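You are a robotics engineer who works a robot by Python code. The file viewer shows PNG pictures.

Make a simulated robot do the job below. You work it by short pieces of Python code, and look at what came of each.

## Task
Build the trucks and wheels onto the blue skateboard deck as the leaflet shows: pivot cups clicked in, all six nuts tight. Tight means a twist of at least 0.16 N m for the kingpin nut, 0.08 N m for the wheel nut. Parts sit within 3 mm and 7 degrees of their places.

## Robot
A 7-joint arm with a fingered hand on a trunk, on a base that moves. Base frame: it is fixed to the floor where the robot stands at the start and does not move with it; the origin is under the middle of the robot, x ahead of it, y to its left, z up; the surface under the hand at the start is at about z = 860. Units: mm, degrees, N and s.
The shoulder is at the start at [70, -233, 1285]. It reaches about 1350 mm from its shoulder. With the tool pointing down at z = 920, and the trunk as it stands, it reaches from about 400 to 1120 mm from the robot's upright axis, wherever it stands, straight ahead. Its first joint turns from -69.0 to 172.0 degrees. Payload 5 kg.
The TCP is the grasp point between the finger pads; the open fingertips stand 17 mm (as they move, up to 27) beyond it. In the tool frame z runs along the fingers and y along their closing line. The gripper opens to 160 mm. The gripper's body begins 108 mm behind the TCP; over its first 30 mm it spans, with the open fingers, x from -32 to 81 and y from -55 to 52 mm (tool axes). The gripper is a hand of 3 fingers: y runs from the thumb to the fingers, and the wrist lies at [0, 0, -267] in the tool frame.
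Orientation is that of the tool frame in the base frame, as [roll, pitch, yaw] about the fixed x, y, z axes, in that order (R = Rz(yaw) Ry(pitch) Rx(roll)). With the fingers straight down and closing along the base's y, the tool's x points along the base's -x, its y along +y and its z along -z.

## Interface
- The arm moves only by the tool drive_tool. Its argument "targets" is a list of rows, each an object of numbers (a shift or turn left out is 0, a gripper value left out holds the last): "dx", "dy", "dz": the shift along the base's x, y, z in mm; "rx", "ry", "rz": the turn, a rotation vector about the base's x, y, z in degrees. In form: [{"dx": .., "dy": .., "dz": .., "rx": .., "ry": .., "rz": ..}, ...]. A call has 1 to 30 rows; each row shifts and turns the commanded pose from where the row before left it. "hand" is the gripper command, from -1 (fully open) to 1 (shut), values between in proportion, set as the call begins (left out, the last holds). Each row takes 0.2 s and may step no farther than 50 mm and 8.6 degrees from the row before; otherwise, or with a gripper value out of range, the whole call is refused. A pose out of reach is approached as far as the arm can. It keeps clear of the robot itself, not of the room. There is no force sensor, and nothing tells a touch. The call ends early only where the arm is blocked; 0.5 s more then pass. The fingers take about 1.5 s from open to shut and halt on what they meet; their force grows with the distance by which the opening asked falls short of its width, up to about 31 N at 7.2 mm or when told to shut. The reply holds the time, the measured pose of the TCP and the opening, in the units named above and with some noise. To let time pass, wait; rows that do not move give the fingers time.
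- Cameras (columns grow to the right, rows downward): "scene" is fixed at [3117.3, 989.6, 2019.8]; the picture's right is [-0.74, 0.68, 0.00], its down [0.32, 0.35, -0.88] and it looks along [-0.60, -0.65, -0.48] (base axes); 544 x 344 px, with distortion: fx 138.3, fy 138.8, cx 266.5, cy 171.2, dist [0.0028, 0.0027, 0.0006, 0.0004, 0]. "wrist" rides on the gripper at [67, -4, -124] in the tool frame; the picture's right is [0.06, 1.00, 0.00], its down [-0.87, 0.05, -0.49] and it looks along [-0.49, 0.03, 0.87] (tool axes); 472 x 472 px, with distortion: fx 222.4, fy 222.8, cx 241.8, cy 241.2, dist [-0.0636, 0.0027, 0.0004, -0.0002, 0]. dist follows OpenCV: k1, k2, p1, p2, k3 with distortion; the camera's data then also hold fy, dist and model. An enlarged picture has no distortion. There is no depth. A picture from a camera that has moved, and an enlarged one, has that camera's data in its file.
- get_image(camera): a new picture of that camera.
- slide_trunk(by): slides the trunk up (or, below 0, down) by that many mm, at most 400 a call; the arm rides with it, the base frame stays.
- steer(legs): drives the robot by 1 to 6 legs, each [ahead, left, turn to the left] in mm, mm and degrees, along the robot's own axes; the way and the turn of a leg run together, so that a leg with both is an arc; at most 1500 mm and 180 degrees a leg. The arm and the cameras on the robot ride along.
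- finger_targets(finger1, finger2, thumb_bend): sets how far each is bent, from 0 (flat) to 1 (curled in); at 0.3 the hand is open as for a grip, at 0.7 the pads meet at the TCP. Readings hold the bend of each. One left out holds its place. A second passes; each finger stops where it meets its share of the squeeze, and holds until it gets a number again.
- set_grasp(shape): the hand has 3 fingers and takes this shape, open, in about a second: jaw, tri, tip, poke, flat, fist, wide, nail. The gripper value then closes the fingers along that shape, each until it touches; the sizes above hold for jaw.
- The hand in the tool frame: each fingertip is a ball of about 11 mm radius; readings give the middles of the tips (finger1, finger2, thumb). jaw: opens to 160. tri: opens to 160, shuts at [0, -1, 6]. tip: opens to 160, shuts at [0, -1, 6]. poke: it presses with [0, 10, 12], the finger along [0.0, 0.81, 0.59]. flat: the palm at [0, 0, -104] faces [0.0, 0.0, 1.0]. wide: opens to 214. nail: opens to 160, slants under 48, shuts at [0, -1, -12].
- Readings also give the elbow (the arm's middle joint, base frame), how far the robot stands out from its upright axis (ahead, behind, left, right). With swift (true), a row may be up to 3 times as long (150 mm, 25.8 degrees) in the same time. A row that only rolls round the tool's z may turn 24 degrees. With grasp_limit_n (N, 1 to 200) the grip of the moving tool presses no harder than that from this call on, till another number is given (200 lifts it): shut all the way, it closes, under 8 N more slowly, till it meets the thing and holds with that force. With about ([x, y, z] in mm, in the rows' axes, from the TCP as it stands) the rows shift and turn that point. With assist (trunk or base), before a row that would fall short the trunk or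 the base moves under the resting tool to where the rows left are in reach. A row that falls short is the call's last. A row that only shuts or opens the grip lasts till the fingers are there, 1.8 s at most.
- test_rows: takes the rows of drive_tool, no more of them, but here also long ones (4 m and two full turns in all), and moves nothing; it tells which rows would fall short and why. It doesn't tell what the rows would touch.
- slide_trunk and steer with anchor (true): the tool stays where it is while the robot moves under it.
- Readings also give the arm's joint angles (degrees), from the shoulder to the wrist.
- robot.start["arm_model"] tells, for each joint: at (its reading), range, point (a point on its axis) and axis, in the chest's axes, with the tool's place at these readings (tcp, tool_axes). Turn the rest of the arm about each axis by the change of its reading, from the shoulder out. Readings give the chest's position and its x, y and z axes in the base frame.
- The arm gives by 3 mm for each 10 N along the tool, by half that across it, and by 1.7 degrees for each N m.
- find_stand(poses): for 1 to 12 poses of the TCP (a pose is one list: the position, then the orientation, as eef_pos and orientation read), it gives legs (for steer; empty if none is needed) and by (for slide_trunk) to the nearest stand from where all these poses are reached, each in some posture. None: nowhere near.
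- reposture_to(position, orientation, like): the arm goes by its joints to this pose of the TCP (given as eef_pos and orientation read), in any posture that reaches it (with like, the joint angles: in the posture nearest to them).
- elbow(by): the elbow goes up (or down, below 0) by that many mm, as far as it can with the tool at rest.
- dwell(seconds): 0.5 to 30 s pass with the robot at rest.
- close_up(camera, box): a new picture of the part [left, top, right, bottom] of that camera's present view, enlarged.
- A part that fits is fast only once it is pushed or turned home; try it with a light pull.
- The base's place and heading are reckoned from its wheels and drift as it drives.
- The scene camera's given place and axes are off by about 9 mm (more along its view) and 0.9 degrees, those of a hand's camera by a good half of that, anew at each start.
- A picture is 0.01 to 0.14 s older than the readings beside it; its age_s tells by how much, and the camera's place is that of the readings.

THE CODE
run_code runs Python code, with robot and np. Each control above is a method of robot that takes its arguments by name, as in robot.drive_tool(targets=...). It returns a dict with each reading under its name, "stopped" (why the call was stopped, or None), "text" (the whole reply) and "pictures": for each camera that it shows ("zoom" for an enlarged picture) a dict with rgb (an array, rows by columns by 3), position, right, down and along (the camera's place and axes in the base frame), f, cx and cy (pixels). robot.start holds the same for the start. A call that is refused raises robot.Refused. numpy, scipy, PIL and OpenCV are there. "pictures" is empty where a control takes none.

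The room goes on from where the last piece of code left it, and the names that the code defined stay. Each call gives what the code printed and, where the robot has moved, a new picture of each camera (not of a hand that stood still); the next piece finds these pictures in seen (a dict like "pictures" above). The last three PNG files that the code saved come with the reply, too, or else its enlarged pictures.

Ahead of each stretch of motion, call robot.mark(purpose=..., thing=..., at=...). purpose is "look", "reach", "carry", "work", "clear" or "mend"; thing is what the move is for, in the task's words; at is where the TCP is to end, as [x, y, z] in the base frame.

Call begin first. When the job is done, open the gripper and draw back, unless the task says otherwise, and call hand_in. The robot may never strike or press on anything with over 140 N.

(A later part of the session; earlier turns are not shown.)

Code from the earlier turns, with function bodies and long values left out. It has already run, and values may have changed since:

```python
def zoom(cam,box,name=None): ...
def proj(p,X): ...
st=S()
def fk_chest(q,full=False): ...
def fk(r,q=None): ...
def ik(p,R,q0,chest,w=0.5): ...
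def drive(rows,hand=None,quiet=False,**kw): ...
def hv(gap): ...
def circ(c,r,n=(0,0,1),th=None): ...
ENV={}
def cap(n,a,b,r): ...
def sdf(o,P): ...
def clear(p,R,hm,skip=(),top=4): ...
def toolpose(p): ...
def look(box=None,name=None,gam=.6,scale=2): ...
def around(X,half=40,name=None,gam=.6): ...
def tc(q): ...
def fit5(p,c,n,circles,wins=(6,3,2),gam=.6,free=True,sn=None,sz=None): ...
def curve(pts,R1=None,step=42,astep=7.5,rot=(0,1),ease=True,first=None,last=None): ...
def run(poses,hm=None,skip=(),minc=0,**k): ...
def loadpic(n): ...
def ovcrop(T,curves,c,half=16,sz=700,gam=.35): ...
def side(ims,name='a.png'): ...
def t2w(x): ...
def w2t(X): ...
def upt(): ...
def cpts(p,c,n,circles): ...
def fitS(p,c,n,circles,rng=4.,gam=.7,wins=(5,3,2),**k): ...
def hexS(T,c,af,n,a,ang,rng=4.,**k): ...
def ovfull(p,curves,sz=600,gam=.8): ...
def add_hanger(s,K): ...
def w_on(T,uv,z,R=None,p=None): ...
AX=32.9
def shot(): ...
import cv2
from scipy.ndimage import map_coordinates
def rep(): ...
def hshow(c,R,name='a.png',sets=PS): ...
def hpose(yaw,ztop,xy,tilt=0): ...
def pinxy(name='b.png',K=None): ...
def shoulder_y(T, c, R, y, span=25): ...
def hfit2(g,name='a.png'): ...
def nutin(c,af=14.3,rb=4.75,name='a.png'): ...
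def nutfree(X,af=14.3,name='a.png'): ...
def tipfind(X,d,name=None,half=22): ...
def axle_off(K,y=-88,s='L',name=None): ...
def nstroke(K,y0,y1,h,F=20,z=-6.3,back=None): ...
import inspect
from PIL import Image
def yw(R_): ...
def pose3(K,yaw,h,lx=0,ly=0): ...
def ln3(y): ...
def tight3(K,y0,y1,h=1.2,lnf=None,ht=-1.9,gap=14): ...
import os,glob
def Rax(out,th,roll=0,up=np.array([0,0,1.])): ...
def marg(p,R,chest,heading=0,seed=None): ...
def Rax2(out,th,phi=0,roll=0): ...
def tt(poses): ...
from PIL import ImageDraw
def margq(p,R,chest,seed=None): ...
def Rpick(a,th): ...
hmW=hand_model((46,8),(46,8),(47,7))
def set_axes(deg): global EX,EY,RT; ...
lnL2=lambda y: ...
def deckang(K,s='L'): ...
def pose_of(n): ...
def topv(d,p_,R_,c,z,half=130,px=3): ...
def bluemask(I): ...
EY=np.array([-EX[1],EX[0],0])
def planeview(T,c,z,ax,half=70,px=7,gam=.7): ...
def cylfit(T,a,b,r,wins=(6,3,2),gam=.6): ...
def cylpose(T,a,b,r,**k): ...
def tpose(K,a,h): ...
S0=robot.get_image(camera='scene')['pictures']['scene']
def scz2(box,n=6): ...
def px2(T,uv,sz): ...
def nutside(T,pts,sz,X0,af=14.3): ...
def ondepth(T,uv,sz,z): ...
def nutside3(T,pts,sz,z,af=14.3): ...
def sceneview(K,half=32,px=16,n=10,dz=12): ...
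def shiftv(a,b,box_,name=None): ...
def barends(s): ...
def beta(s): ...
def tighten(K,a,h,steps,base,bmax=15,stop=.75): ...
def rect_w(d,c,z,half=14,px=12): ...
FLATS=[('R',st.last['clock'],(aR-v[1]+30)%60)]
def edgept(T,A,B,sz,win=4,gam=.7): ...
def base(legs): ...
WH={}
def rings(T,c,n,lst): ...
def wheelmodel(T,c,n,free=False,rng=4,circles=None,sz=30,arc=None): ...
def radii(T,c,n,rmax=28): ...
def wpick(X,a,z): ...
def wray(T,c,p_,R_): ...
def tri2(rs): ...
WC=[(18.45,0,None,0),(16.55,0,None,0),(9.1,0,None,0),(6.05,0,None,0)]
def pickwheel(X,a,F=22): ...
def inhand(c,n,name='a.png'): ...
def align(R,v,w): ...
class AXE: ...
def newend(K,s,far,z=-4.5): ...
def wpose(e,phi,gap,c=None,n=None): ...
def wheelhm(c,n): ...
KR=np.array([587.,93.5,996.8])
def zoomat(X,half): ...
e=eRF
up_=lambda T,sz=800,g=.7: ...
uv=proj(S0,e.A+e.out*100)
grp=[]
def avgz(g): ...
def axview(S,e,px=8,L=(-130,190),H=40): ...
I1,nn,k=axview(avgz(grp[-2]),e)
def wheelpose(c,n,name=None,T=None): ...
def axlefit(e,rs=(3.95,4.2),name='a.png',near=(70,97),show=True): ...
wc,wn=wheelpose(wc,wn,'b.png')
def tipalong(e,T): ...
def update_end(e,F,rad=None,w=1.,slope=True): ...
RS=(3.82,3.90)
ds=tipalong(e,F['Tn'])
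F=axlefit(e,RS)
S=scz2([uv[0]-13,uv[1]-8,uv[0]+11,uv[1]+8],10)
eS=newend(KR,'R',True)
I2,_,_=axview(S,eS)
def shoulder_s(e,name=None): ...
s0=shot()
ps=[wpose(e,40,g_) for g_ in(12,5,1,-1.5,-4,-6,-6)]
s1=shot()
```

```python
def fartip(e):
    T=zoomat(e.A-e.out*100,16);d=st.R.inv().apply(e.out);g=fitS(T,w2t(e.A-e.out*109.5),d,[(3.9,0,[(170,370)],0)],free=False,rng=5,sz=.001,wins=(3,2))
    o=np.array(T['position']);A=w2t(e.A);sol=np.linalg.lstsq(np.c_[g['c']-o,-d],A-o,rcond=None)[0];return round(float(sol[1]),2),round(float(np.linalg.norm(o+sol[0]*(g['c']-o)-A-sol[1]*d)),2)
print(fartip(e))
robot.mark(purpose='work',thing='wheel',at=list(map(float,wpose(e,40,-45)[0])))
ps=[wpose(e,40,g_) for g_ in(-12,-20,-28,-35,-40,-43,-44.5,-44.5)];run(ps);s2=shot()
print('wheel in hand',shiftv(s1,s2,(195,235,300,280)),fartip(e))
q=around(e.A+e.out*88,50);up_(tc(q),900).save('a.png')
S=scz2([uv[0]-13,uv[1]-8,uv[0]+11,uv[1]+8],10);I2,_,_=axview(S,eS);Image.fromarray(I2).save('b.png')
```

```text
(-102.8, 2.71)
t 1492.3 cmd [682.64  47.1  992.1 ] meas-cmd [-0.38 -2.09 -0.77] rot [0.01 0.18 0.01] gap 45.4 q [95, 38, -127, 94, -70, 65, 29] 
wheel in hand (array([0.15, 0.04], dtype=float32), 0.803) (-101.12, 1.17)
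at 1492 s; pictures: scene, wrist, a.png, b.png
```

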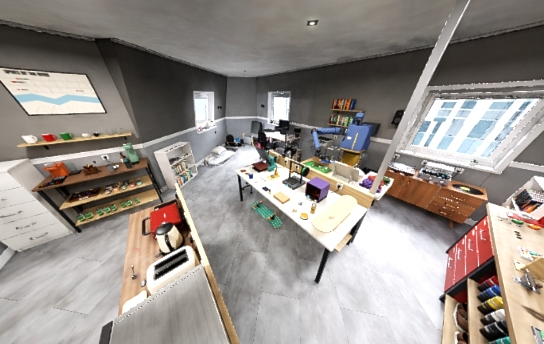

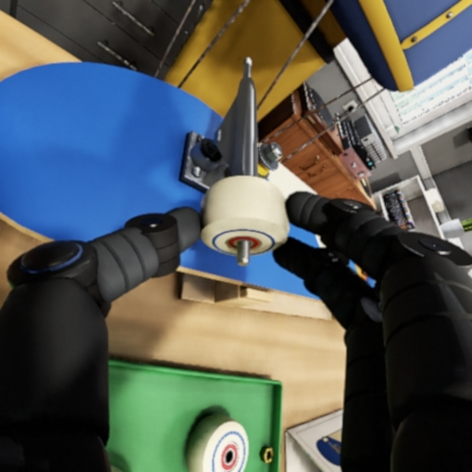

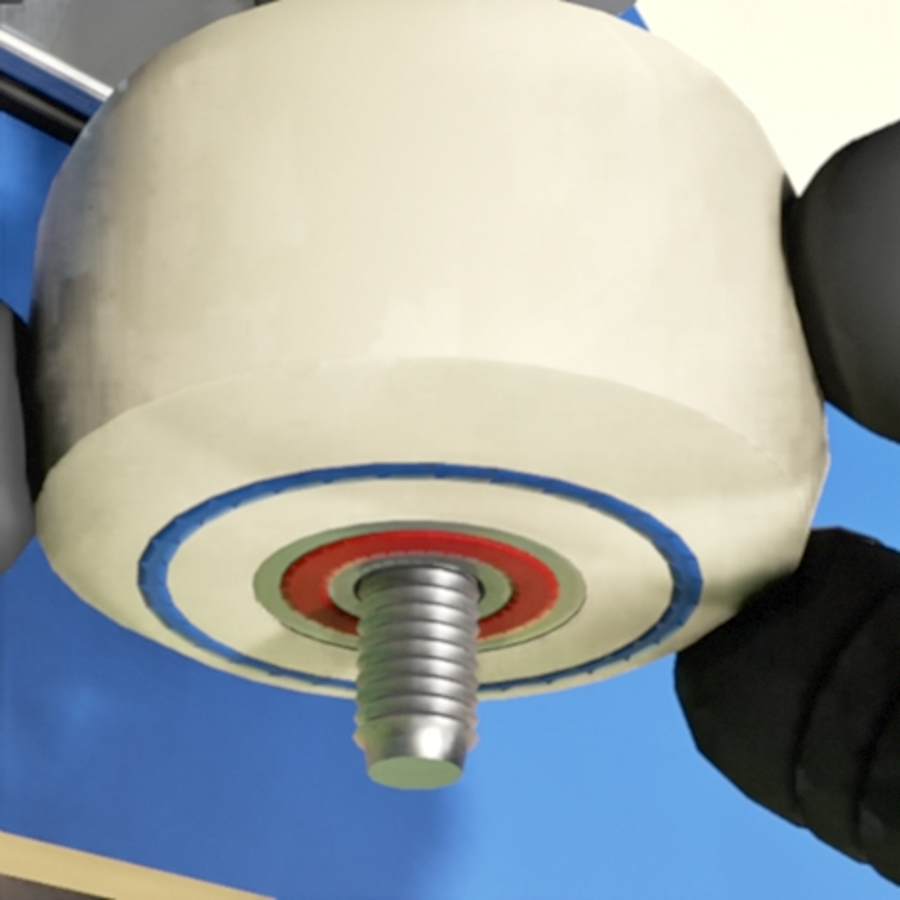

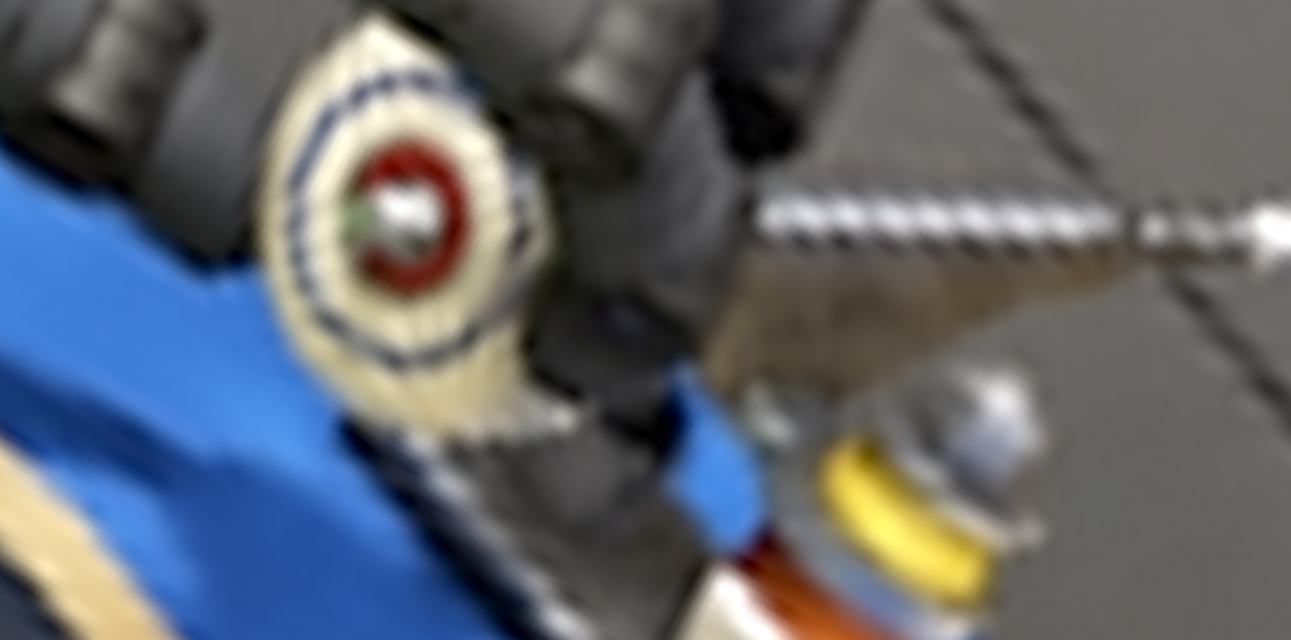

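```python
def stickout(c,n,guess=13,name=None):
    T=zoomat(t2w(c+5*n),32);g=fit5(T,c,n,[(18.45,0,[(150,390)],0),(16.55,0,[(150,390)],0),(9.1,0,[(150,390)],0)],wins=(4,2,1.5),free=False,sz=.05);c=g['c'];G=cv2.GaussianBlur((T['rgb']/255.)**.7,(0,0),1.);best=None
    for s in np.arange(guess-4,guess+4,.05):
        for u in np.arange(-.6,.61,.2):
            uv,nr=cpts(T,c+s*n+[0,u,0],n,[(3.0,0,None,0)]);sm=lambda k:np.array([map_coordinates(G[:,:,j],(uv+k*nr)[:,::-1].T,order=1,mode='nearest') for j in range(3)])
            v=np.mean(np.linalg.norm(sm(1.5)-sm(-1.5),axis=0)**.5)
            if best is None or v>best[0]: best=(v,s,uv)
    if name: ovfull(T,g['curves']+[best[2]],600,.7).save(name)
    return round(float(best[1]),2)
print(stickout(wc,wn,13,'b.png'))
run([wpose(e,40,g_) for g_ in(-46,-47,-47)]);print(stickout(wc,wn,14.5,'a.png'),fartip(e),shiftv(s2,shot(),(195,215,300,240)))
```

```text
12.55
t 1493.0 cmd [680.14  47.23 992.12] meas-cmd [ 2.89 -2.16 -0.18] rot [0.03 0.07 0.08] gap 45.4 q [95, 38, -126, 94, -70, 65, 29] 
14.25 (-101.83, 1.52) (array([-0.01,  0.13], dtype=float32), 1.0)
at 1493 s; pictures: scene, wrist, b.png, a.png
```

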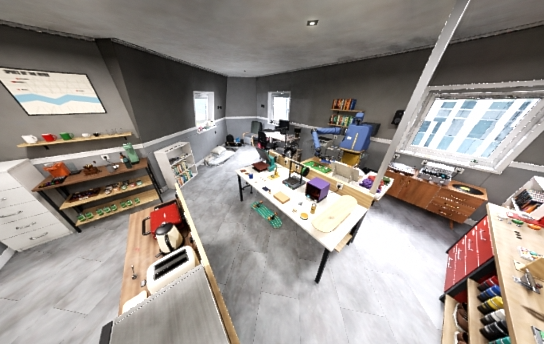

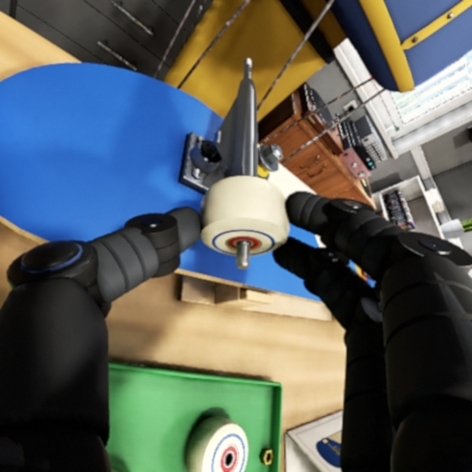

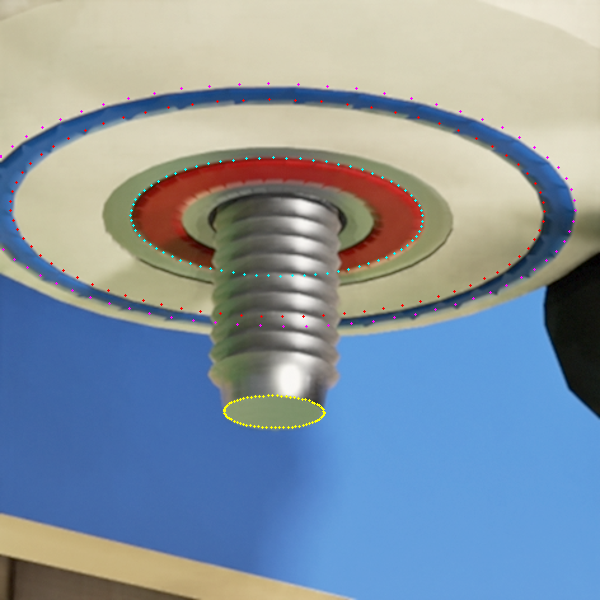

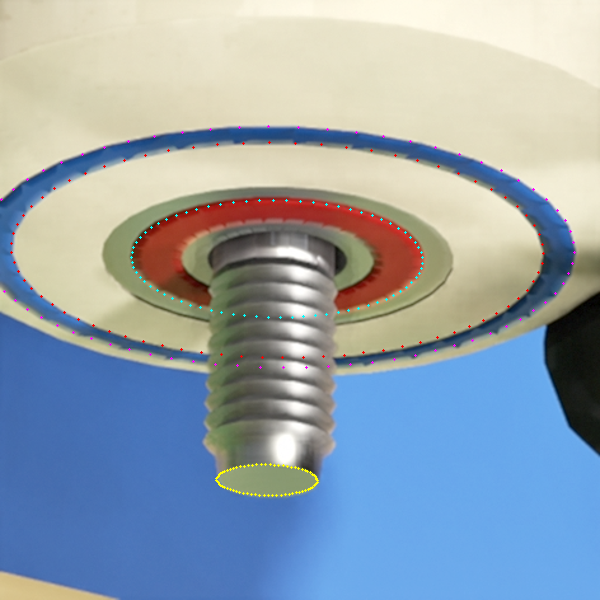

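```python
def flats(K,s,name=None,rec=True):
    T=zoomat(K,16);best=None
    for an in range(0,60,10):
        try: g=hexS(T,w2t(K+[0,0,-2.3]),13.8,upt(),st.R.inv().apply([1.,0,0]),an,rng=4.,wins=(6,3,2),fixaf=True)
        except Exception: continue
        if g is not None and (best is None or g['sc']>best['sc']): best=g
    print(s,'flats %.1f'%(best['ang']%60),best['sc'],st.last['clock'])
    if rec: FLATS.append((s,st.last['clock'],round(best['ang']%60,1)))
    if name: ovcrop(T,best['curves'],best['c'],12,500,.7).save(name)
KR=e.A+e.out*1.5+AX*EY+[0,0,4.5];flats(KR,'R','b.png')
def release(e,phi,gap_now):
    robot.mark(purpose='clear',thing='wheel',at=list(map(float,st.p-st.R.apply([0,0,60]))))
    drive([dict(dz=0),dict(dz=0)],hand=hv(74),quiet=True);print(st.last['fingertips'])
release(e,40,-47)
cap('wheelRF',e.A+e.out*81,e.A+e.out*81.1,29);eRF=e
X=WH['D'].copy();X[2]=898.8;o=[]
for a in range(-30,41,10):
    p_,R_=wpick(X,a,886.5);o.append((a,clear(p_,R_,hmW,['wheelD','floor','bench'],1)[0][:2]))
print(o)
```

```text
R flats 42.1 29 1493.0
[[15.5, 46.6, 6.0], [-15.0, 47.4, 7.4], [0.5, -48.7, 4.5]]
[(-30, (7.1, 'wallF')), (-20, (13.4, 'wallF')), (-10, (20.8, 'wallF')), (0, (22.3, 'wallF')), (10, (14.5, 'wallF')), (20, (7.3, 'wallF')), (30, (0.9, 'wallF')), (40, (-4.4, 'wallF'))]
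at 1494 s; pictures: scene, wrist, b.png
```

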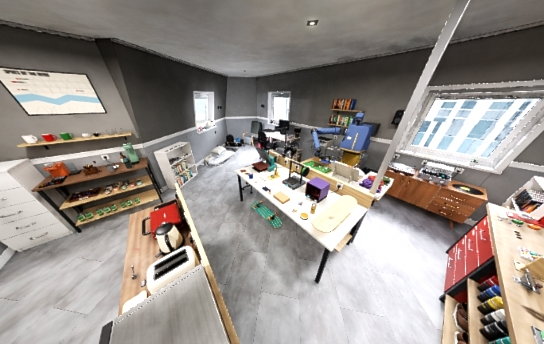

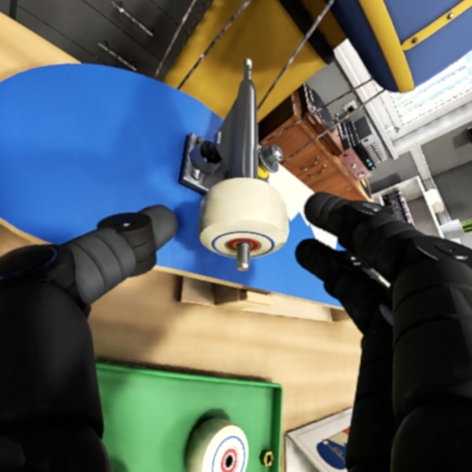

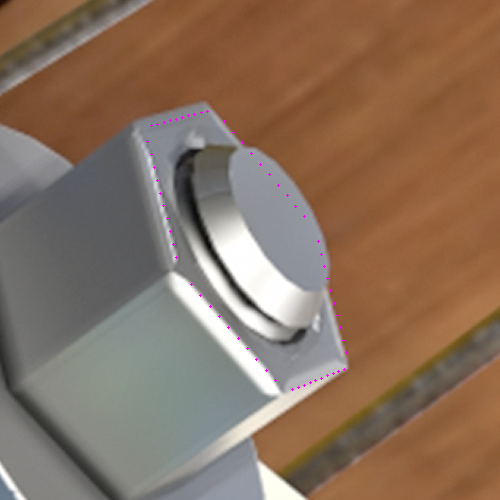

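```python
def tohover(X,a,mid,skip):
    P1=wpick(X,a,886.5+38);robot.mark(purpose='reach',thing='wheel',at=list(map(float,wpick(X,a,888)[0])))
    ps=curve(mid+[P1[0]+[-4,0,16],P1[0]],P1[1],step=46,astep=8.2,rot=(.08,.92),first=12,last=8)
    run(ps+[ps[-1]],hmW,['floor']+skip,minc=2,hand=hv(72))
    T=zoomat(X-[0,0,12],55);g=wheelmodel(T,w2t(X),upt(),circles=WC,rng=6);g=wheelmodel(T,g['c'],upt(),circles=WC,rng=.5);X2=t2w(g['c']);print('wheel',X2,round(g['res'],2),'on z',w_on(T,proj(T,g['c']),898.8),st.last['fingertips']);ovfull(T,g['curves'],600,.7).save('a.png');return X2
X2=tohover(X,0,[st.p-st.R.apply([0,0,40]),[850,-40,1000]],['wheelRF'])
```

```text
clear [(14.0, 'wheelD', 'f12', 14), (14.6, 'deck', 'th2', 0), (15.4, 'tailR0', 'th1', 0)] 16
t 1498.5 cmd [1002.52 -115.75  929.19] meas-cmd [ 0.8  -2.76  1.07] rot [0.39 0.42 0.17] gap 72.2 q [95, 54, -121, 105, -36, -30, 41] 
wheel [1004.81 -116.5   899.06] 0.54 on z [1005.14 -116.5   898.8 ] [[15.5, 46.6, 6.0], [-15.0, 47.4, 7.4], [0.1, -47.4, 4.8]]
at 1499 s; pictures: scene, wrist, a.png
```

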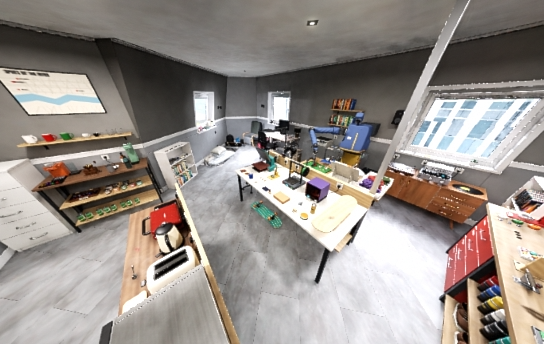

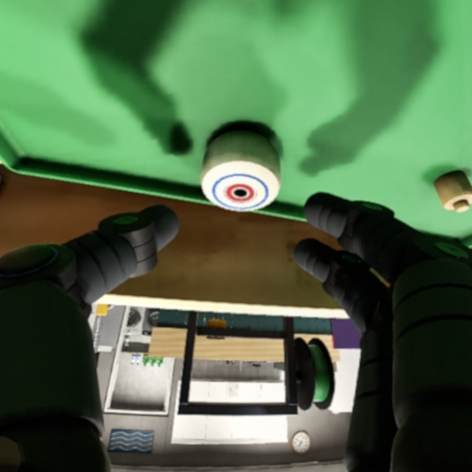

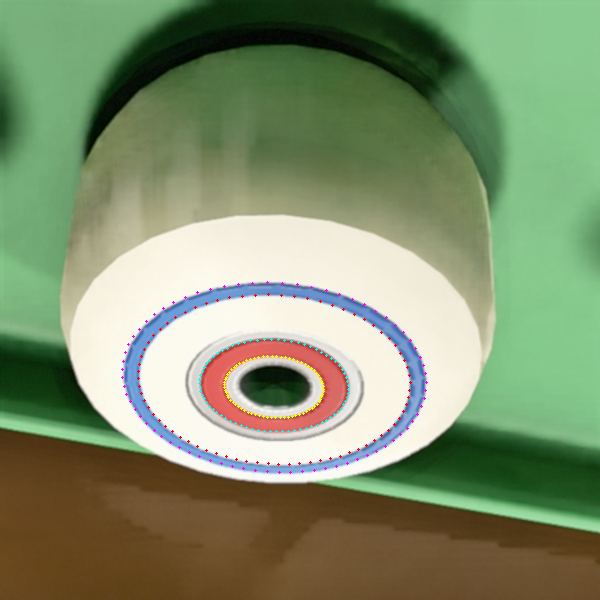

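```python
def pickwheel(X,a,F=22):
    z=X[2]-32+20.6;ps=[wpick(X,a,z+d) for d in(26,14,6,2,0,0)];run(ps,hmW,['floor','bench']+[n for n in ENV if n.startswith('wheel') and ENV[n][0]=='cyl' and np.linalg.norm(ENV[n][1]-X[:2])<15],minc=0)
    drive([dict(dz=0)],hand=1,grasp_limit_n=F,quiet=True);print(st.last['fingertips'],st.last['clock'])
    drive([dict(dz=6),dict(dz=14)],quiet=True);look();print(st.last['fingertips']);return wheelpose(w2t(X+[0,0,19]),upt(),'a.png')
wc,wn=pickwheel(np.array([1005.,-116.5,898.9]),0);del ENV['wheelD'];hmWW=wheelhm(wc,wn)
KL=np.array([602.5,459.5,996.8]);add_hanger('L',KL);eLF=newend(KL,'L',True);eLF.A=eLF.A+[2,-2,0]
def armclear(p_,R_,names=('easel',)):
    ch=np.array(st.last['chest position']);q,er=ik(p_-ch,R_,np.array([98,0,-125,80,-60,60,60.]),np.zeros(3),w=2.);pts=fk_chest(q,True)[2]+ch
    S_=[(pts[5],45),(pts[4],60)]+[(pts[4]+(pts[3]-pts[4])*u,55) for u in(.2,.4,.6,.8,1)]
    return q.round().astype(int).tolist(),round(er,1),[round(float(min(sdf(ENV[n],P[None])[0] for n in names)-r)) for P,r in S_][:3],pts[5].round()
for ph in(15,25,35,45): P1=wpose(eLF,ph,22);print(ph,armclear(*P1),clear(*P1,hmWW,[],2))
```

```text
clear [(23.2, 'wallF', 'th2', 4), (51.8, 'toolbar', 'cam', 4), (64.3, 'toolstem', 'cam', 4)] 6
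t 1500.1 cmd [1001.59 -116.    892.19] meas-cmd [ 0.56 -2.7   0.84] rot [0.56 0.39 0.13] gap 71.9 q [93, 53, -123, 103, -33, -30, 40] 
[[14.9, 35.2, 4.6], [-15.8, 32.9, 6.4], [0.1, -32.7, 3.5]] 1501.9
[[15.0, 34.0, 6.4], [-15.8, 32.9, 6.4], [0.1, -32.7, 3.5]]
wheel: rings [-7.99  0.83 -1.65] sides [-7.55  0.85 -2.3 ] axis [-0.58 -0.02 -0.81] 1.34 1.37
15 ([97, -9, -131, 66, -48, 78, 77], np.float64(0.0), [3, 72, 133], array([ 980.,  437., 1148.])) [(-2.6, 'easel', 'wrist'), (25.7, 'haxleL', 'part')]
25 ([94, -4, -124, 67, -51, 74, 69], np.float64(0.0), [-2, 61, 119], array([ 979.,  411., 1139.])) [(-10.7, 'easel', 'wrist'), (25.7, 'haxleL', 'part')]
35 ([90, 1, -119, 69, -51, 71, 62], np.float64(0.0), [-10, 47, 102], array([ 978.,  386., 1125.])) [(-24.7, 'easel', 'wrist'), (25.7, 'haxleL', 'part')]
45 ([87, 4, -114, 70, -50, 70, 56], np.float64(0.0), [-20, 30, 83], array([ 977.,  365., 1108.])) [(-40.3, 'easel', 'wrist'), (25.7, 'haxleL', 'part')]
at 1503 s; pictures: scene, wrist, a.png
```

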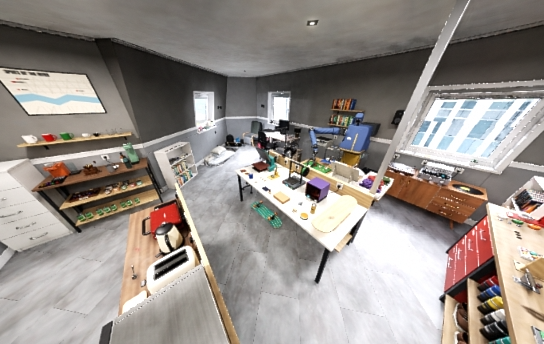

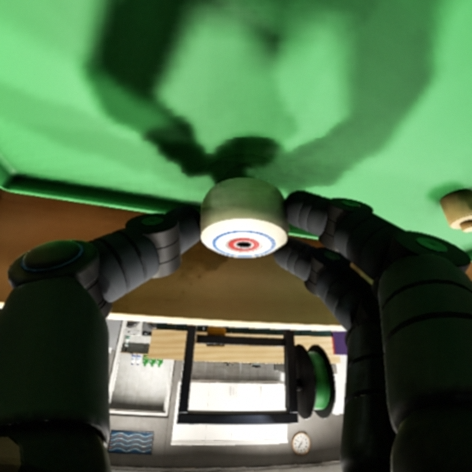

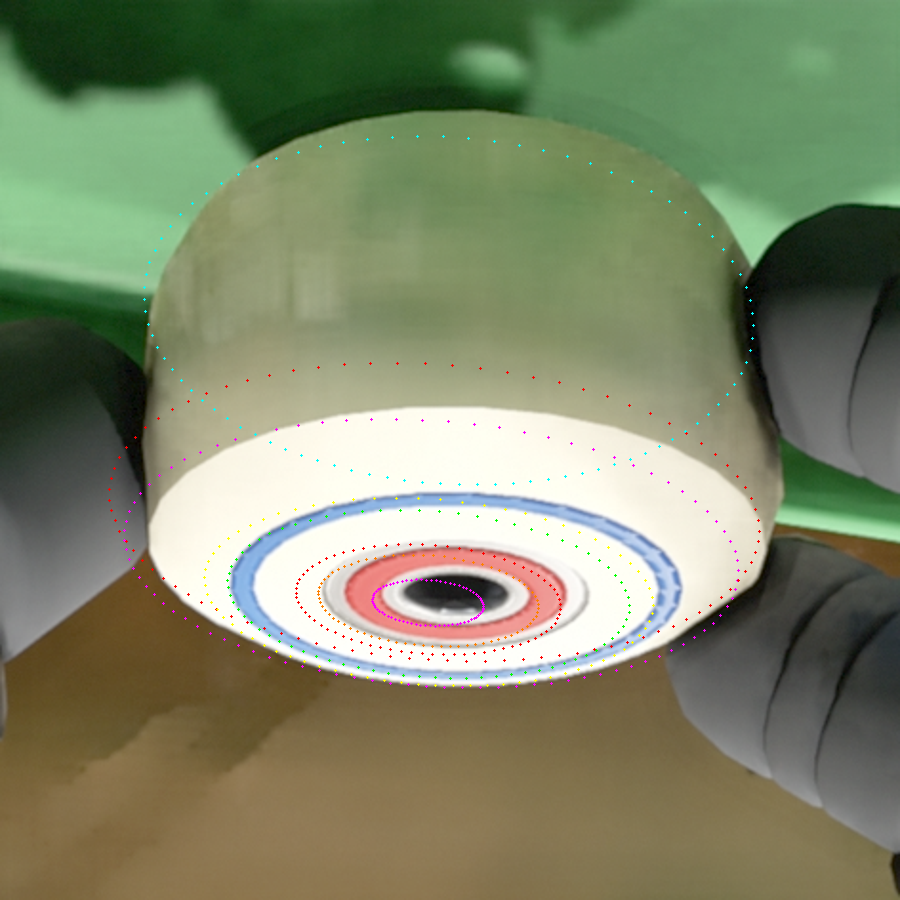

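```python
wc,wn=wheelpose(np.array([-5.9,2.8,-2.4]),np.array([-.59,.02,-.807]),'a.png');hmWW=wheelhm(wc,wn)
r=[x for x in st.log if abs(x[2]['clock']-1488.4)<.05][0];C=np.array(r[2]['chest axes']).T;pts=fk_chest(r[2]['joint angles'],True)[2]@C.T+r[2]['chest position']
Sx=avgz(grp[-1]);Wf=r[1].apply([-5.9,2.8,-2.4])+fk(r[2])[0];off=np.array([680,540])/3-proj(Sx,Wf)
im=Image.fromarray((255*(Sx['rgb']/255.)**.7).astype(np.uint8)).resize((1632,1038),Image.BICUBIC);d=ImageDraw.Draw(im)
for P,rr in((pts[5],42),(pts[4],58)):
    v=P-Sx['position'];v/=np.linalg.norm(v);d.line([tuple(u) for u in (proj(Sx,circ(P,rr,v,np.linspace(0,2*np.pi,60)))+off)*3],fill=(255,255,0))
im.crop((0,0,900,700)).save('b.png')
```

```text
wheel: rings [-6.63  3.   -2.44] sides [-6.64  3.01 -2.58] axis [-0.58  0.03 -0.81] 0.44 0.4
at 1503 s; pictures: a.png, b.png
```

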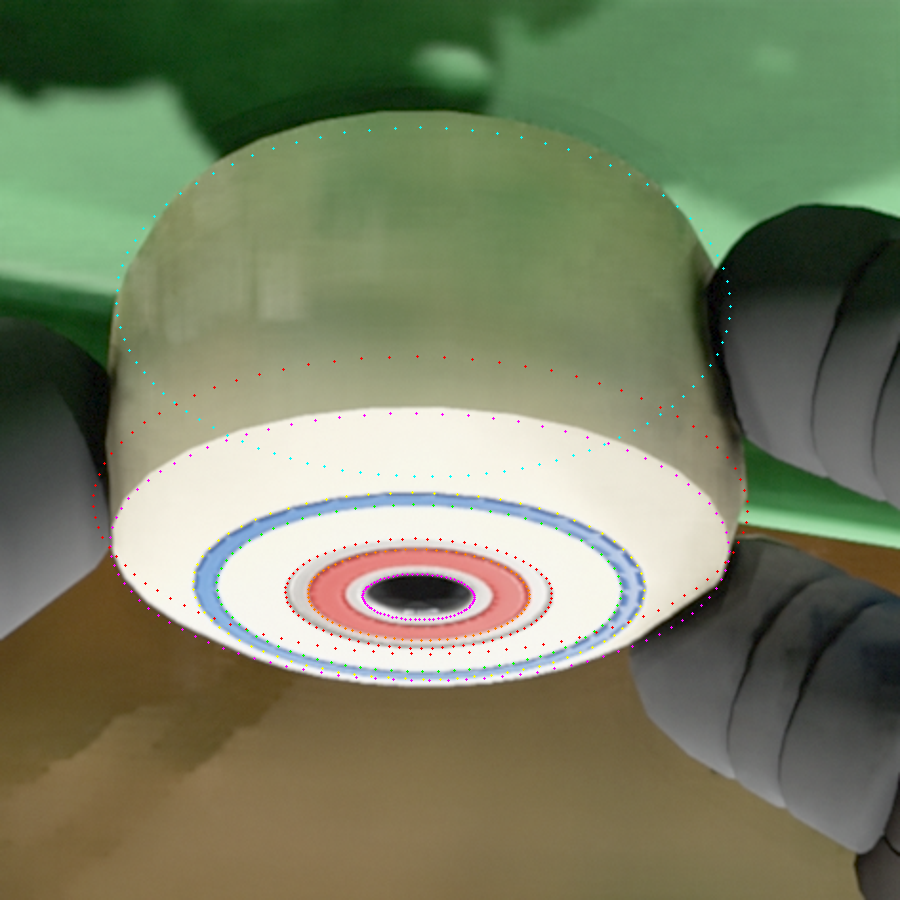

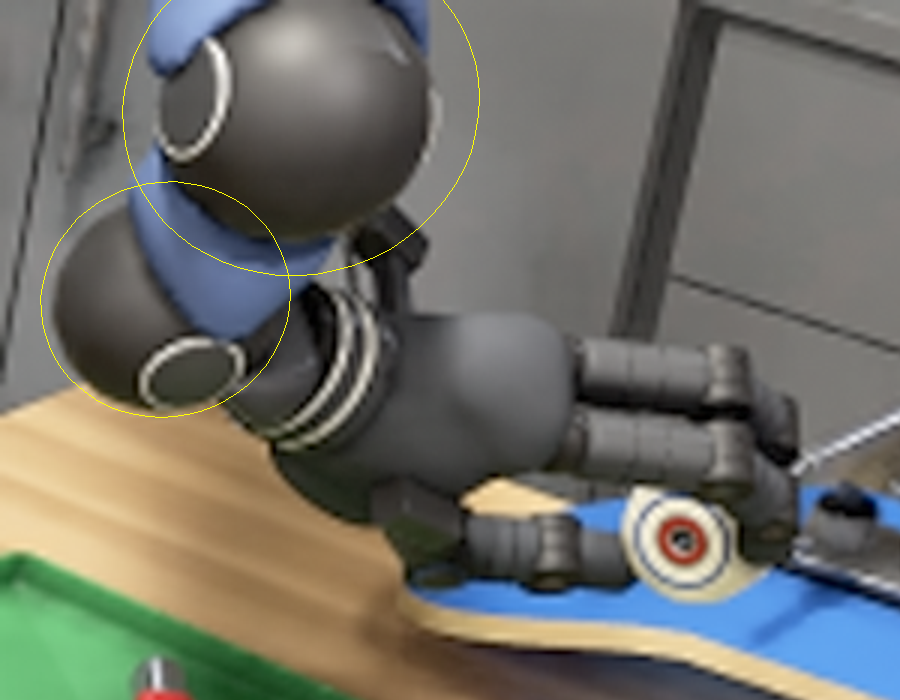

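```python
def slim(hm):
    k=[i for i,n in enumerate(hm[0]) if not(n=='wrist' and hm[1][i,2]<-260)];H=hm[1][k].copy();nm=[hm[0][i] for i in k]
    H[[i for i,n in enumerate(nm) if n=='wrist'],3]=36;return nm+['wrist'],np.vstack([H,[0,0,-267,39]])
hmWW=slim(wheelhm(wc,wn));hmW=slim(hmW)
eb=ENV['easel'];cor=eb[1]+eb[2]@np.array([-eb[3][0],eb[3][1],0]);print(cor,(proj(Sx,cor)+off)*3,'seen (915,540)')
e=eLF;PH=12;P2=wpose(e,PH,6);P1=(P2[0]+[-4,-8,45],P2[1]);print(clear(*P2,hmWW,[],2),armclear(*P2))
robot.mark(purpose='carry',thing='wheel',at=list(map(float,wpose(e,PH,-46)[0])))
ps=curve([st.p+[-15,8,50],[830,60,1050],[735,300,1070],P1[0]+[-4,-40,14],P1[0]],P1[1],step=48,astep=8.2,rot=(.05,.95),first=12,last=8)
run(ps+[ps[-1]],hmWW,['floor'],minc=12)
p=zoom('wrist',[110,0,380,280]);T=tc(p);ovfull(T,[proj(T,np.array([w2t(e.A+e.out*s) for s in(111.5,65,0,-65,-111.5)]))],900,.7).save('a.png')
uvL=proj(S0,np.array([950,440,1130.]));S=scz2([uvL[0]-16,uvL[1]-12,uvL[0]+16,uvL[1]+9],3);Image.fromarray((255*(S['rgb']/255.)**.8).astype(np.uint8)).resize((1088,692),Image.BICUBIC).save('b.png')
```

```text
[1013.96  224.11 1130.68] [885.47 539.73] seen (915,540)
[(11.0, 'haxleL', 'part'), (22.2, 'easel', 'wrist')] ([96, -7, -127, 68, -52, 75, 80], np.float64(0.0), [16, 80, 137], array([ 964.,  435., 1147.]))
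clear [(20.9, 'haxleL', 'part', 18), (24.6, 'wallF', 'part', 0), (29.6, 'bench', 'part', 0)] 20
t 1507.3 cmd [ 745.01  473.02 1040.5 ] meas-cmd [ 1.35 -4.39  0.84] rot [ 0.38  0.44 -0.15] gap 44.2 q [96, -4, -119, 70, -68, 71, 70]
at 1507 s; pictures: scene, wrist, a.png, b.png
```

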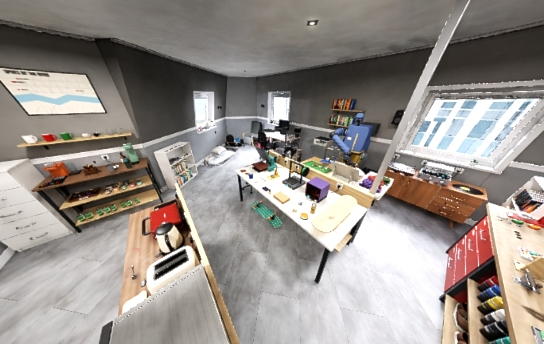

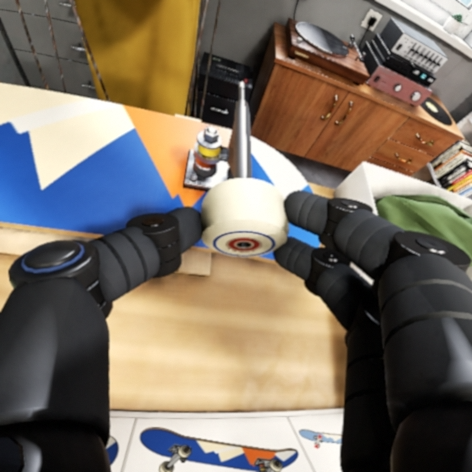

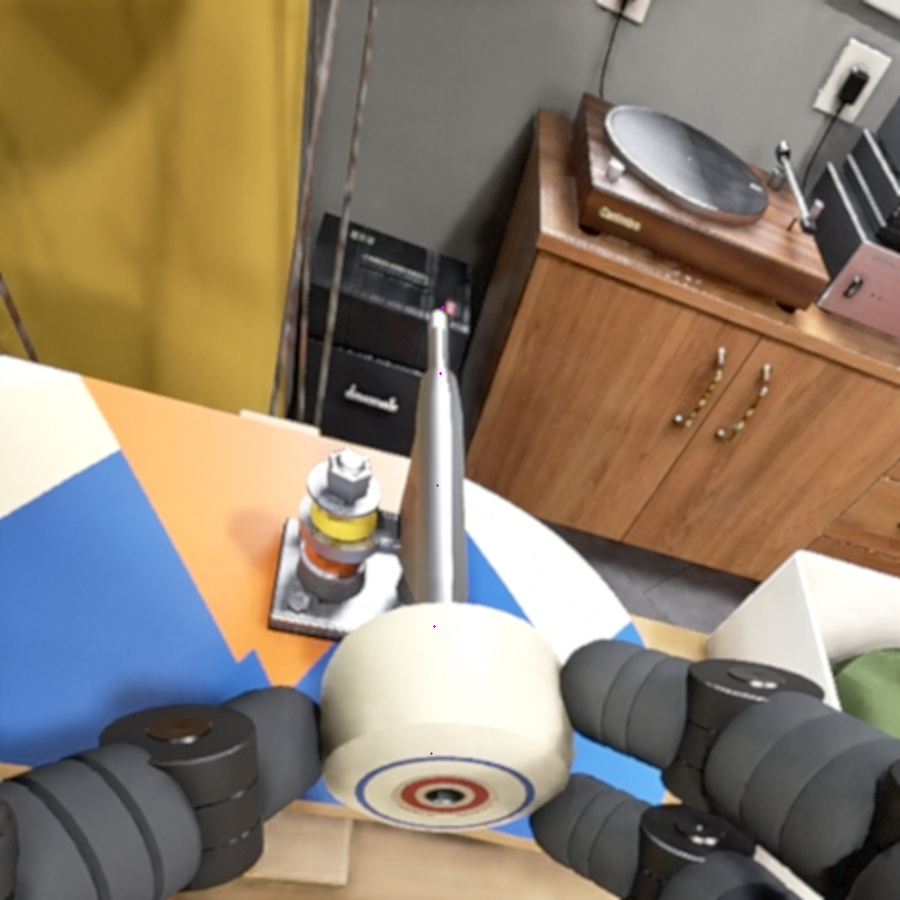

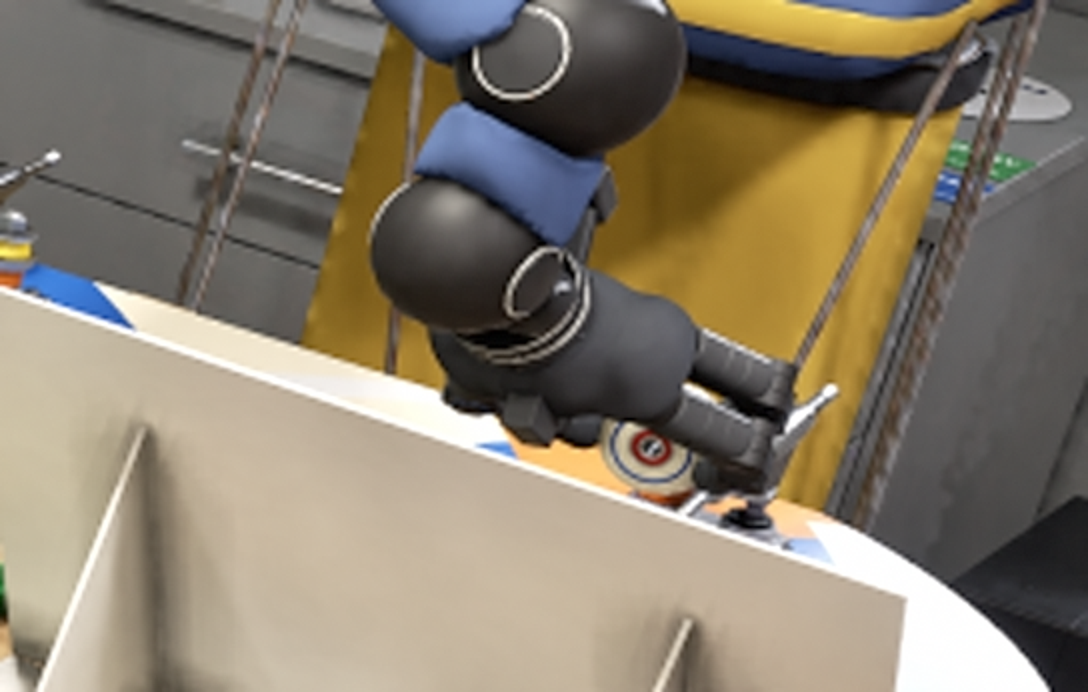

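```python
flats(KL+[2,-2,0],'L','b.png')
P2=wpose(e,PH,9);ps=curve([P2[0]+[0,-2,15],P2[0]],P2[1],step=16,first=8,last=5);run(ps+[ps[-1]],hmWW,['floor'],minc=8)
wc,wn=wheelpose(wc,wn);F=axlefit(e,RS,near=(68,92));print(shoulder_s(e,'c.png'))
```

```text
L flats 38.9 30 1507.3
clear [(10.5, 'haxleL', 'part', 2), (19.6, 'easel', 'wrist', 3), (36.3, 'deck', 'part', 3)] 5
t 1508.6 cmd [752.01 480.9  995.5 ] meas-cmd [ 0.51 -3.27 -0.91] rot [ 0.03  0.3  -0.11] gap 44.2 q [94, -7, -123, 66, -66, 72, 68] 
wheel: rings [-6.87  3.18 -1.77] sides [-7.12  3.2  -1.24] axis [-0.59  0.03 -0.81] 0.73 1.19
(along, lateral, toward camera): shank [80.    1.    0.44] thread [104.     0.86   5.77] other shank [-86.5   -0.92  -0.12]
70.03
at 1509 s; pictures: scene, wrist, b.png, a.png, c.png
```

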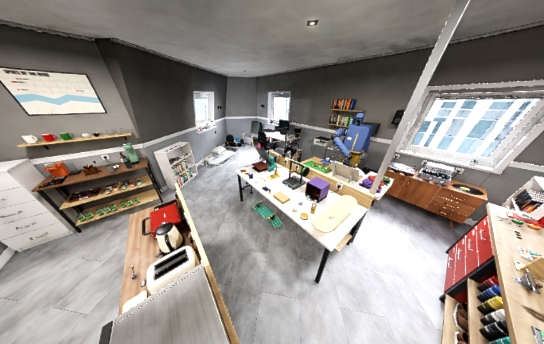

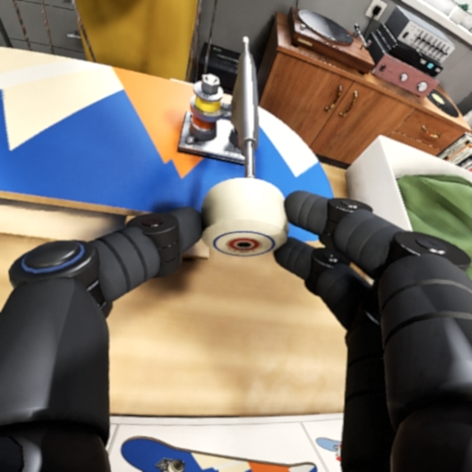

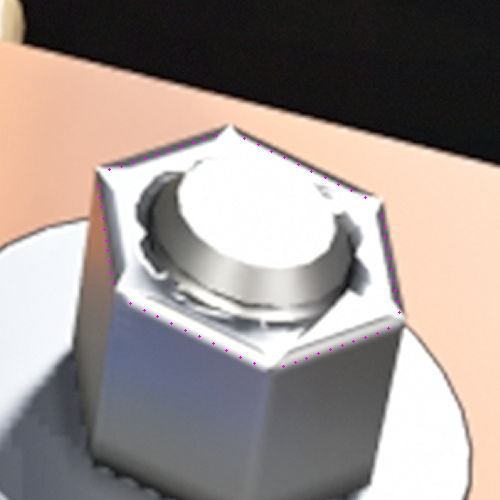

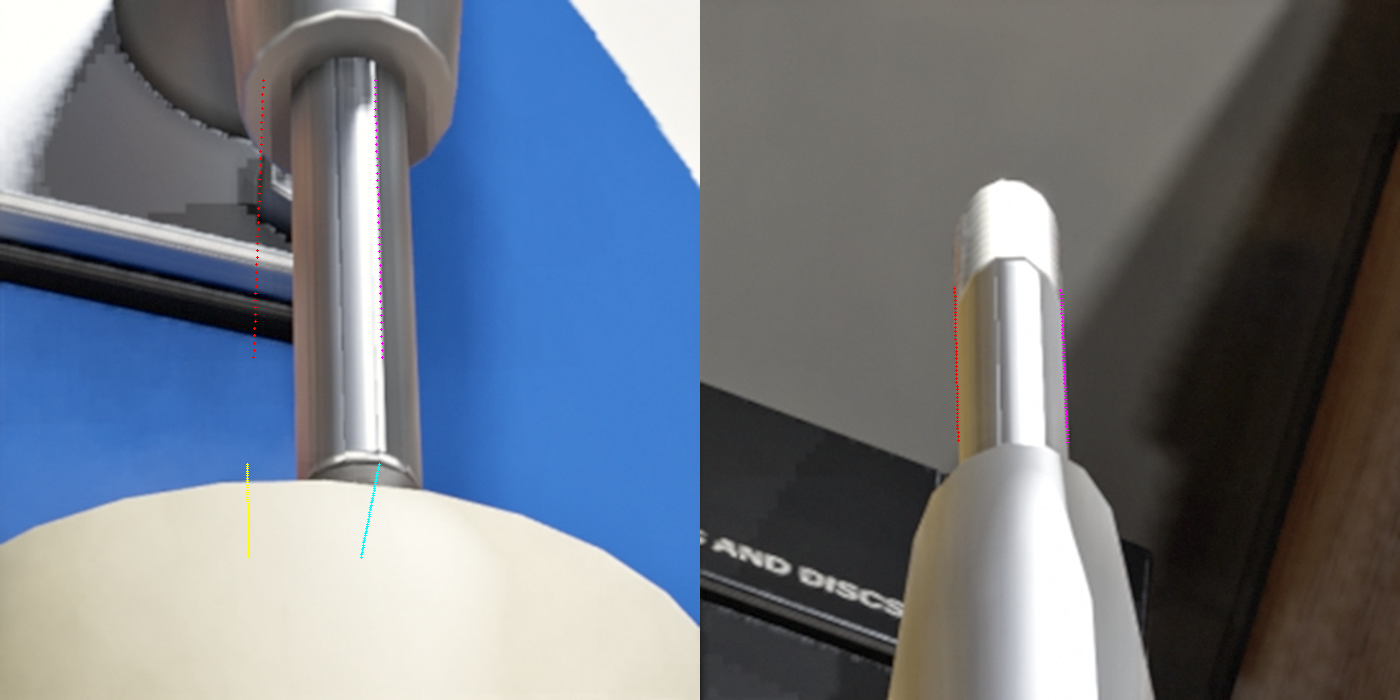

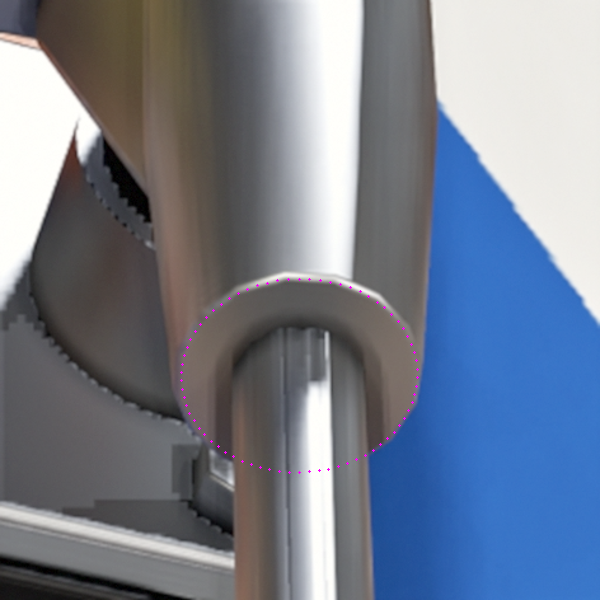

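```python
src=inspect.getsource(axlefit).replace("near=(70,97),show=True)","near=(70,97),show=True,un=None,thread=True)").replace("un=coarse(Tn,*near,rs[0]);","un=coarse(Tn,*near,rs[0]) if un is None else un;").replace("v+=np.median(","v+=-1/np.median(")
exec(src)
F=axlefit(e,RS,near=(76,96),un=3.3);Tn=F['Tn']
print('wheel face rel. to assumed axle',[round((t2w(wc)-e.A)@v,2) for v in(e.out,F['lat'],F['rad'])])
# depth check from the kingpin nut and the shoulder's width
T=zoomat(e.A+e.out*70,22);d=st.R.inv().apply(e.out);g=fitS(T,w2t(e.A+e.out*70+F['lat']*3),d,[(7.0,0,[(170,370)],0)],free=False,rng=1,sz=30,wins=(3,2));print('shoulder',[round((t2w(g['c'])-e.A)@v,2) for v in(e.out,F['lat'],F['rad'])])
```

```text
(along, lateral, toward camera): shank [86.    3.2   0.36] thread [104.     3.74  -1.57] other shank [-86.5   -0.92  -0.12]
wheel face rel. to assumed axle [np.float64(151.7), np.float64(0.14), np.float64(-1.19)]
shoulder [np.float64(67.93), np.float64(3.03), np.float64(-1.91)]
at 1509 s; pictures: a.png
```

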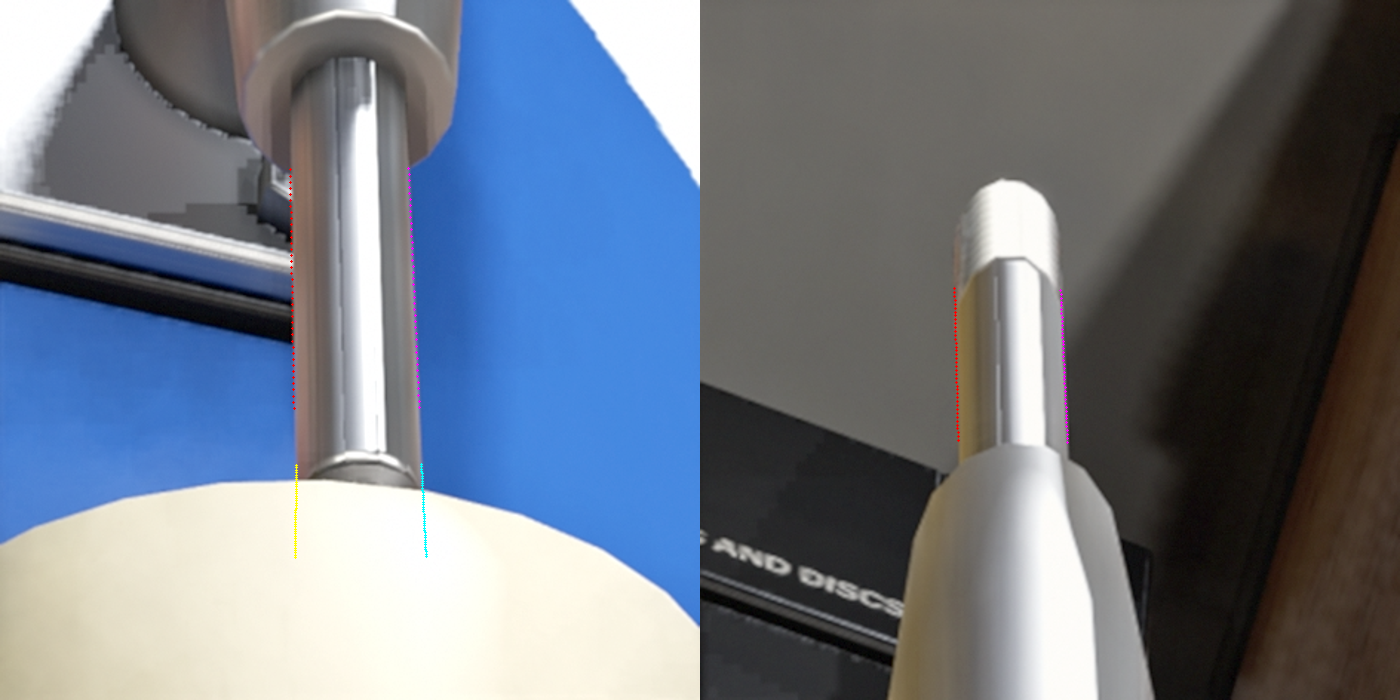

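```python
ns=sorted([int(os.path.basename(f).split('_')[0]) for f in glob.glob('pics/*_zoom.json')]);lg=[x for x in st.log if abs(x[2]['clock']-1490.6)<.05][0]
for n in ns[-90:]:
    d_=loadpic('%d_zoom'%n)
    if d_['position'][0]<3000 and np.linalg.norm(toolpose(d_)[0]-lg[0])<5 and d_['f']>1200: TT=tc(d_);print(n,d_['f'])
def shfit(T,p_,R_,e_,s,lat0=0):
    A=R_.inv().apply(e_.A-p_);d=R_.inv().apply(e_.out);o=np.array(T['position']);lat=np.cross(d,A-o);lat/=np.linalg.norm(lat);rad=np.cross(lat,d);rad*=np.sign(rad@(o-A));off=lambda X:np.round([(X-A)@d,(X-A)@lat,(X-A)@rad],2)
    g=fitS(T,A+s*d+lat0*lat,d,[(7.0,0,[(170,370)],0)],free=False,rng=1,sz=30,wins=(3,2))
    o1,c1=cylpose(T,A+(s+8)*d+lat0*lat,A+(s+17)*d+lat0*lat,3.82,wins=(5,3,2));o2,c2=cylpose(T,A+(s-16)*d+lat0*lat,A+(s-5)*d+lat0*lat,7.7,wins=(9,5,3,2))
    print('shoulder',off(g['c']),'shank',off(o1[1]),'body',off(o2[1]));return ovfull(T,g['curves']+c1+c2,600,.7)
side([shfit(TT,lg[0],lg[1],eRF,66.5),shfit(zoomat(e.A+e.out*70,22),st.p,st.R,e,70,3.)])
```

```text
4525 2303.8
4528 2748.5
numpy/_core/fromnumeric.py:3860: RuntimeWarning: Mean of empty slice.
  return _methods._mean(a, axis=axis, dtype=dtype,
numpy/_core/_methods.py:144: RuntimeWarning: invalid value encountered in scalar divide
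  ret = ret.dtype.type(ret / rcount)
Traceback (most recent call last):
  File "code625", line 10, in <module>
    side([shfit(TT,lg[0],lg[1],eRF,66.5),shfit(zoomat(e.A+e.out*70,22),st.p,st.R,e,70,3.)])
          ~~~~~^^^^^^^^^^^^^^^^^^^^^^^^^
  File "code625", line 8, in shfit
    o1,c1=cylpose(T,A+(s+8)*d+lat0*lat,A+(s+17)*d+lat0*lat,3.82,wins=(5,3,2));o2,c2=cylpose(T,A+(s-16)*d+lat0*lat,A+(s-5)*d+lat0*lat,7.7,wins=(9,5,3,2))
          ~~~~~~~^^^^^^^^^^^^^^^^^^^^^^^^^^^^^^^^^^^^^^^^^^^^^^^^^^^^^^^^^^^^
  File "code580", line 11, in cylpose
    N,cur=cylfit(T,a,b,r,**k);o=np.array(T['position']);a=np.array(a,float);b=np.array(b,float);t=(b-a)/np.linalg.norm(b-a);m=(a+b)/2;ns=[]
          ~~~~~~^^^^^^^^^^^^^
  File "code580", line 7, in cylfit
    E,ok=edgepts(T,uv,nr,w,0,gam);t=np.linspace(-1,1,40);d=((E-uv)*nr).sum(1);f=least_squares(lambda v:(v[0]+v[1]*t-d)[ok],[np.median(d[ok]),0],loss='cauchy',f_scale=.3).x;uv=uv+nr*(f[0]+f[1]*t)[:,None]
                                                                                ~~~~~~~~~~~~~^^^^^^^^^^^^^^^^^^^^^^^^^^^^^^^^^^^^^^^^^^^^^^^^^^^^^^^^^^^^^^^^^^^^^^^^^^^^
ValueError: Initial guess is outside of provided bounds
at 1509 s; pictures: none, as the robot has not moved
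```

```python
TT=tc(loadpic('4525_zoom'));side([shfit(TT,lg[0],lg[1],eRF,66.5),shfit(zoomat(e.A+e.out*70,22),st.p,st.R,e,70,3.)])
```

```text
Traceback (most recent call last):
  File "code626", line 1, in <module>
    TT=tc(loadpic('4525_zoom'));side([shfit(TT,lg[0],lg[1],eRF,66.5),shfit(zoomat(e.A+e.out*70,22),st.p,st.R,e,70,3.)])
                                      ~~~~~^^^^^^^^^^^^^^^^^^^^^^^^^
  File "code625", line 8, in shfit
    o1,c1=cylpose(T,A+(s+8)*d+lat0*lat,A+(s+17)*d+lat0*lat,3.82,wins=(5,3,2));o2,c2=cylpose(T,A+(s-16)*d+lat0*lat,A+(s-5)*d+lat0*lat,7.7,wins=(9,5,3,2))
          ~~~~~~~^^^^^^^^^^^^^^^^^^^^^^^^^^^^^^^^^^^^^^^^^^^^^^^^^^^^^^^^^^^^
  File "code580", line 11, in cylpose
    N,cur=cylfit(T,a,b,r,**k);o=np.array(T['position']);a=np.array(a,float);b=np.array(b,float);t=(b-a)/np.linalg.norm(b-a);m=(a+b)/2;ns=[]
          ~~~~~~^^^^^^^^^^^^^
  File "code580", line 7, in cylfit
    E,ok=edgepts(T,uv,nr,w,0,gam);t=np.linspace(-1,1,40);d=((E-uv)*nr).sum(1);f=least_squares(lambda v:(v[0]+v[1]*t-d)[ok],[np.median(d[ok]),0],loss='cauchy',f_scale=.3).x;uv=uv+nr*(f[0]+f[1]*t)[:,None]
                                                                                ~~~~~~~~~~~~~^^^^^^^^^^^^^^^^^^^^^^^^^^^^^^^^^^^^^^^^^^^^^^^^^^^^^^^^^^^^^^^^^^^^^^^^^^^^
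ValueError: Initial guess is outside of provided bounds
at 1509 s; pictures: none, as the robot has not moved
```

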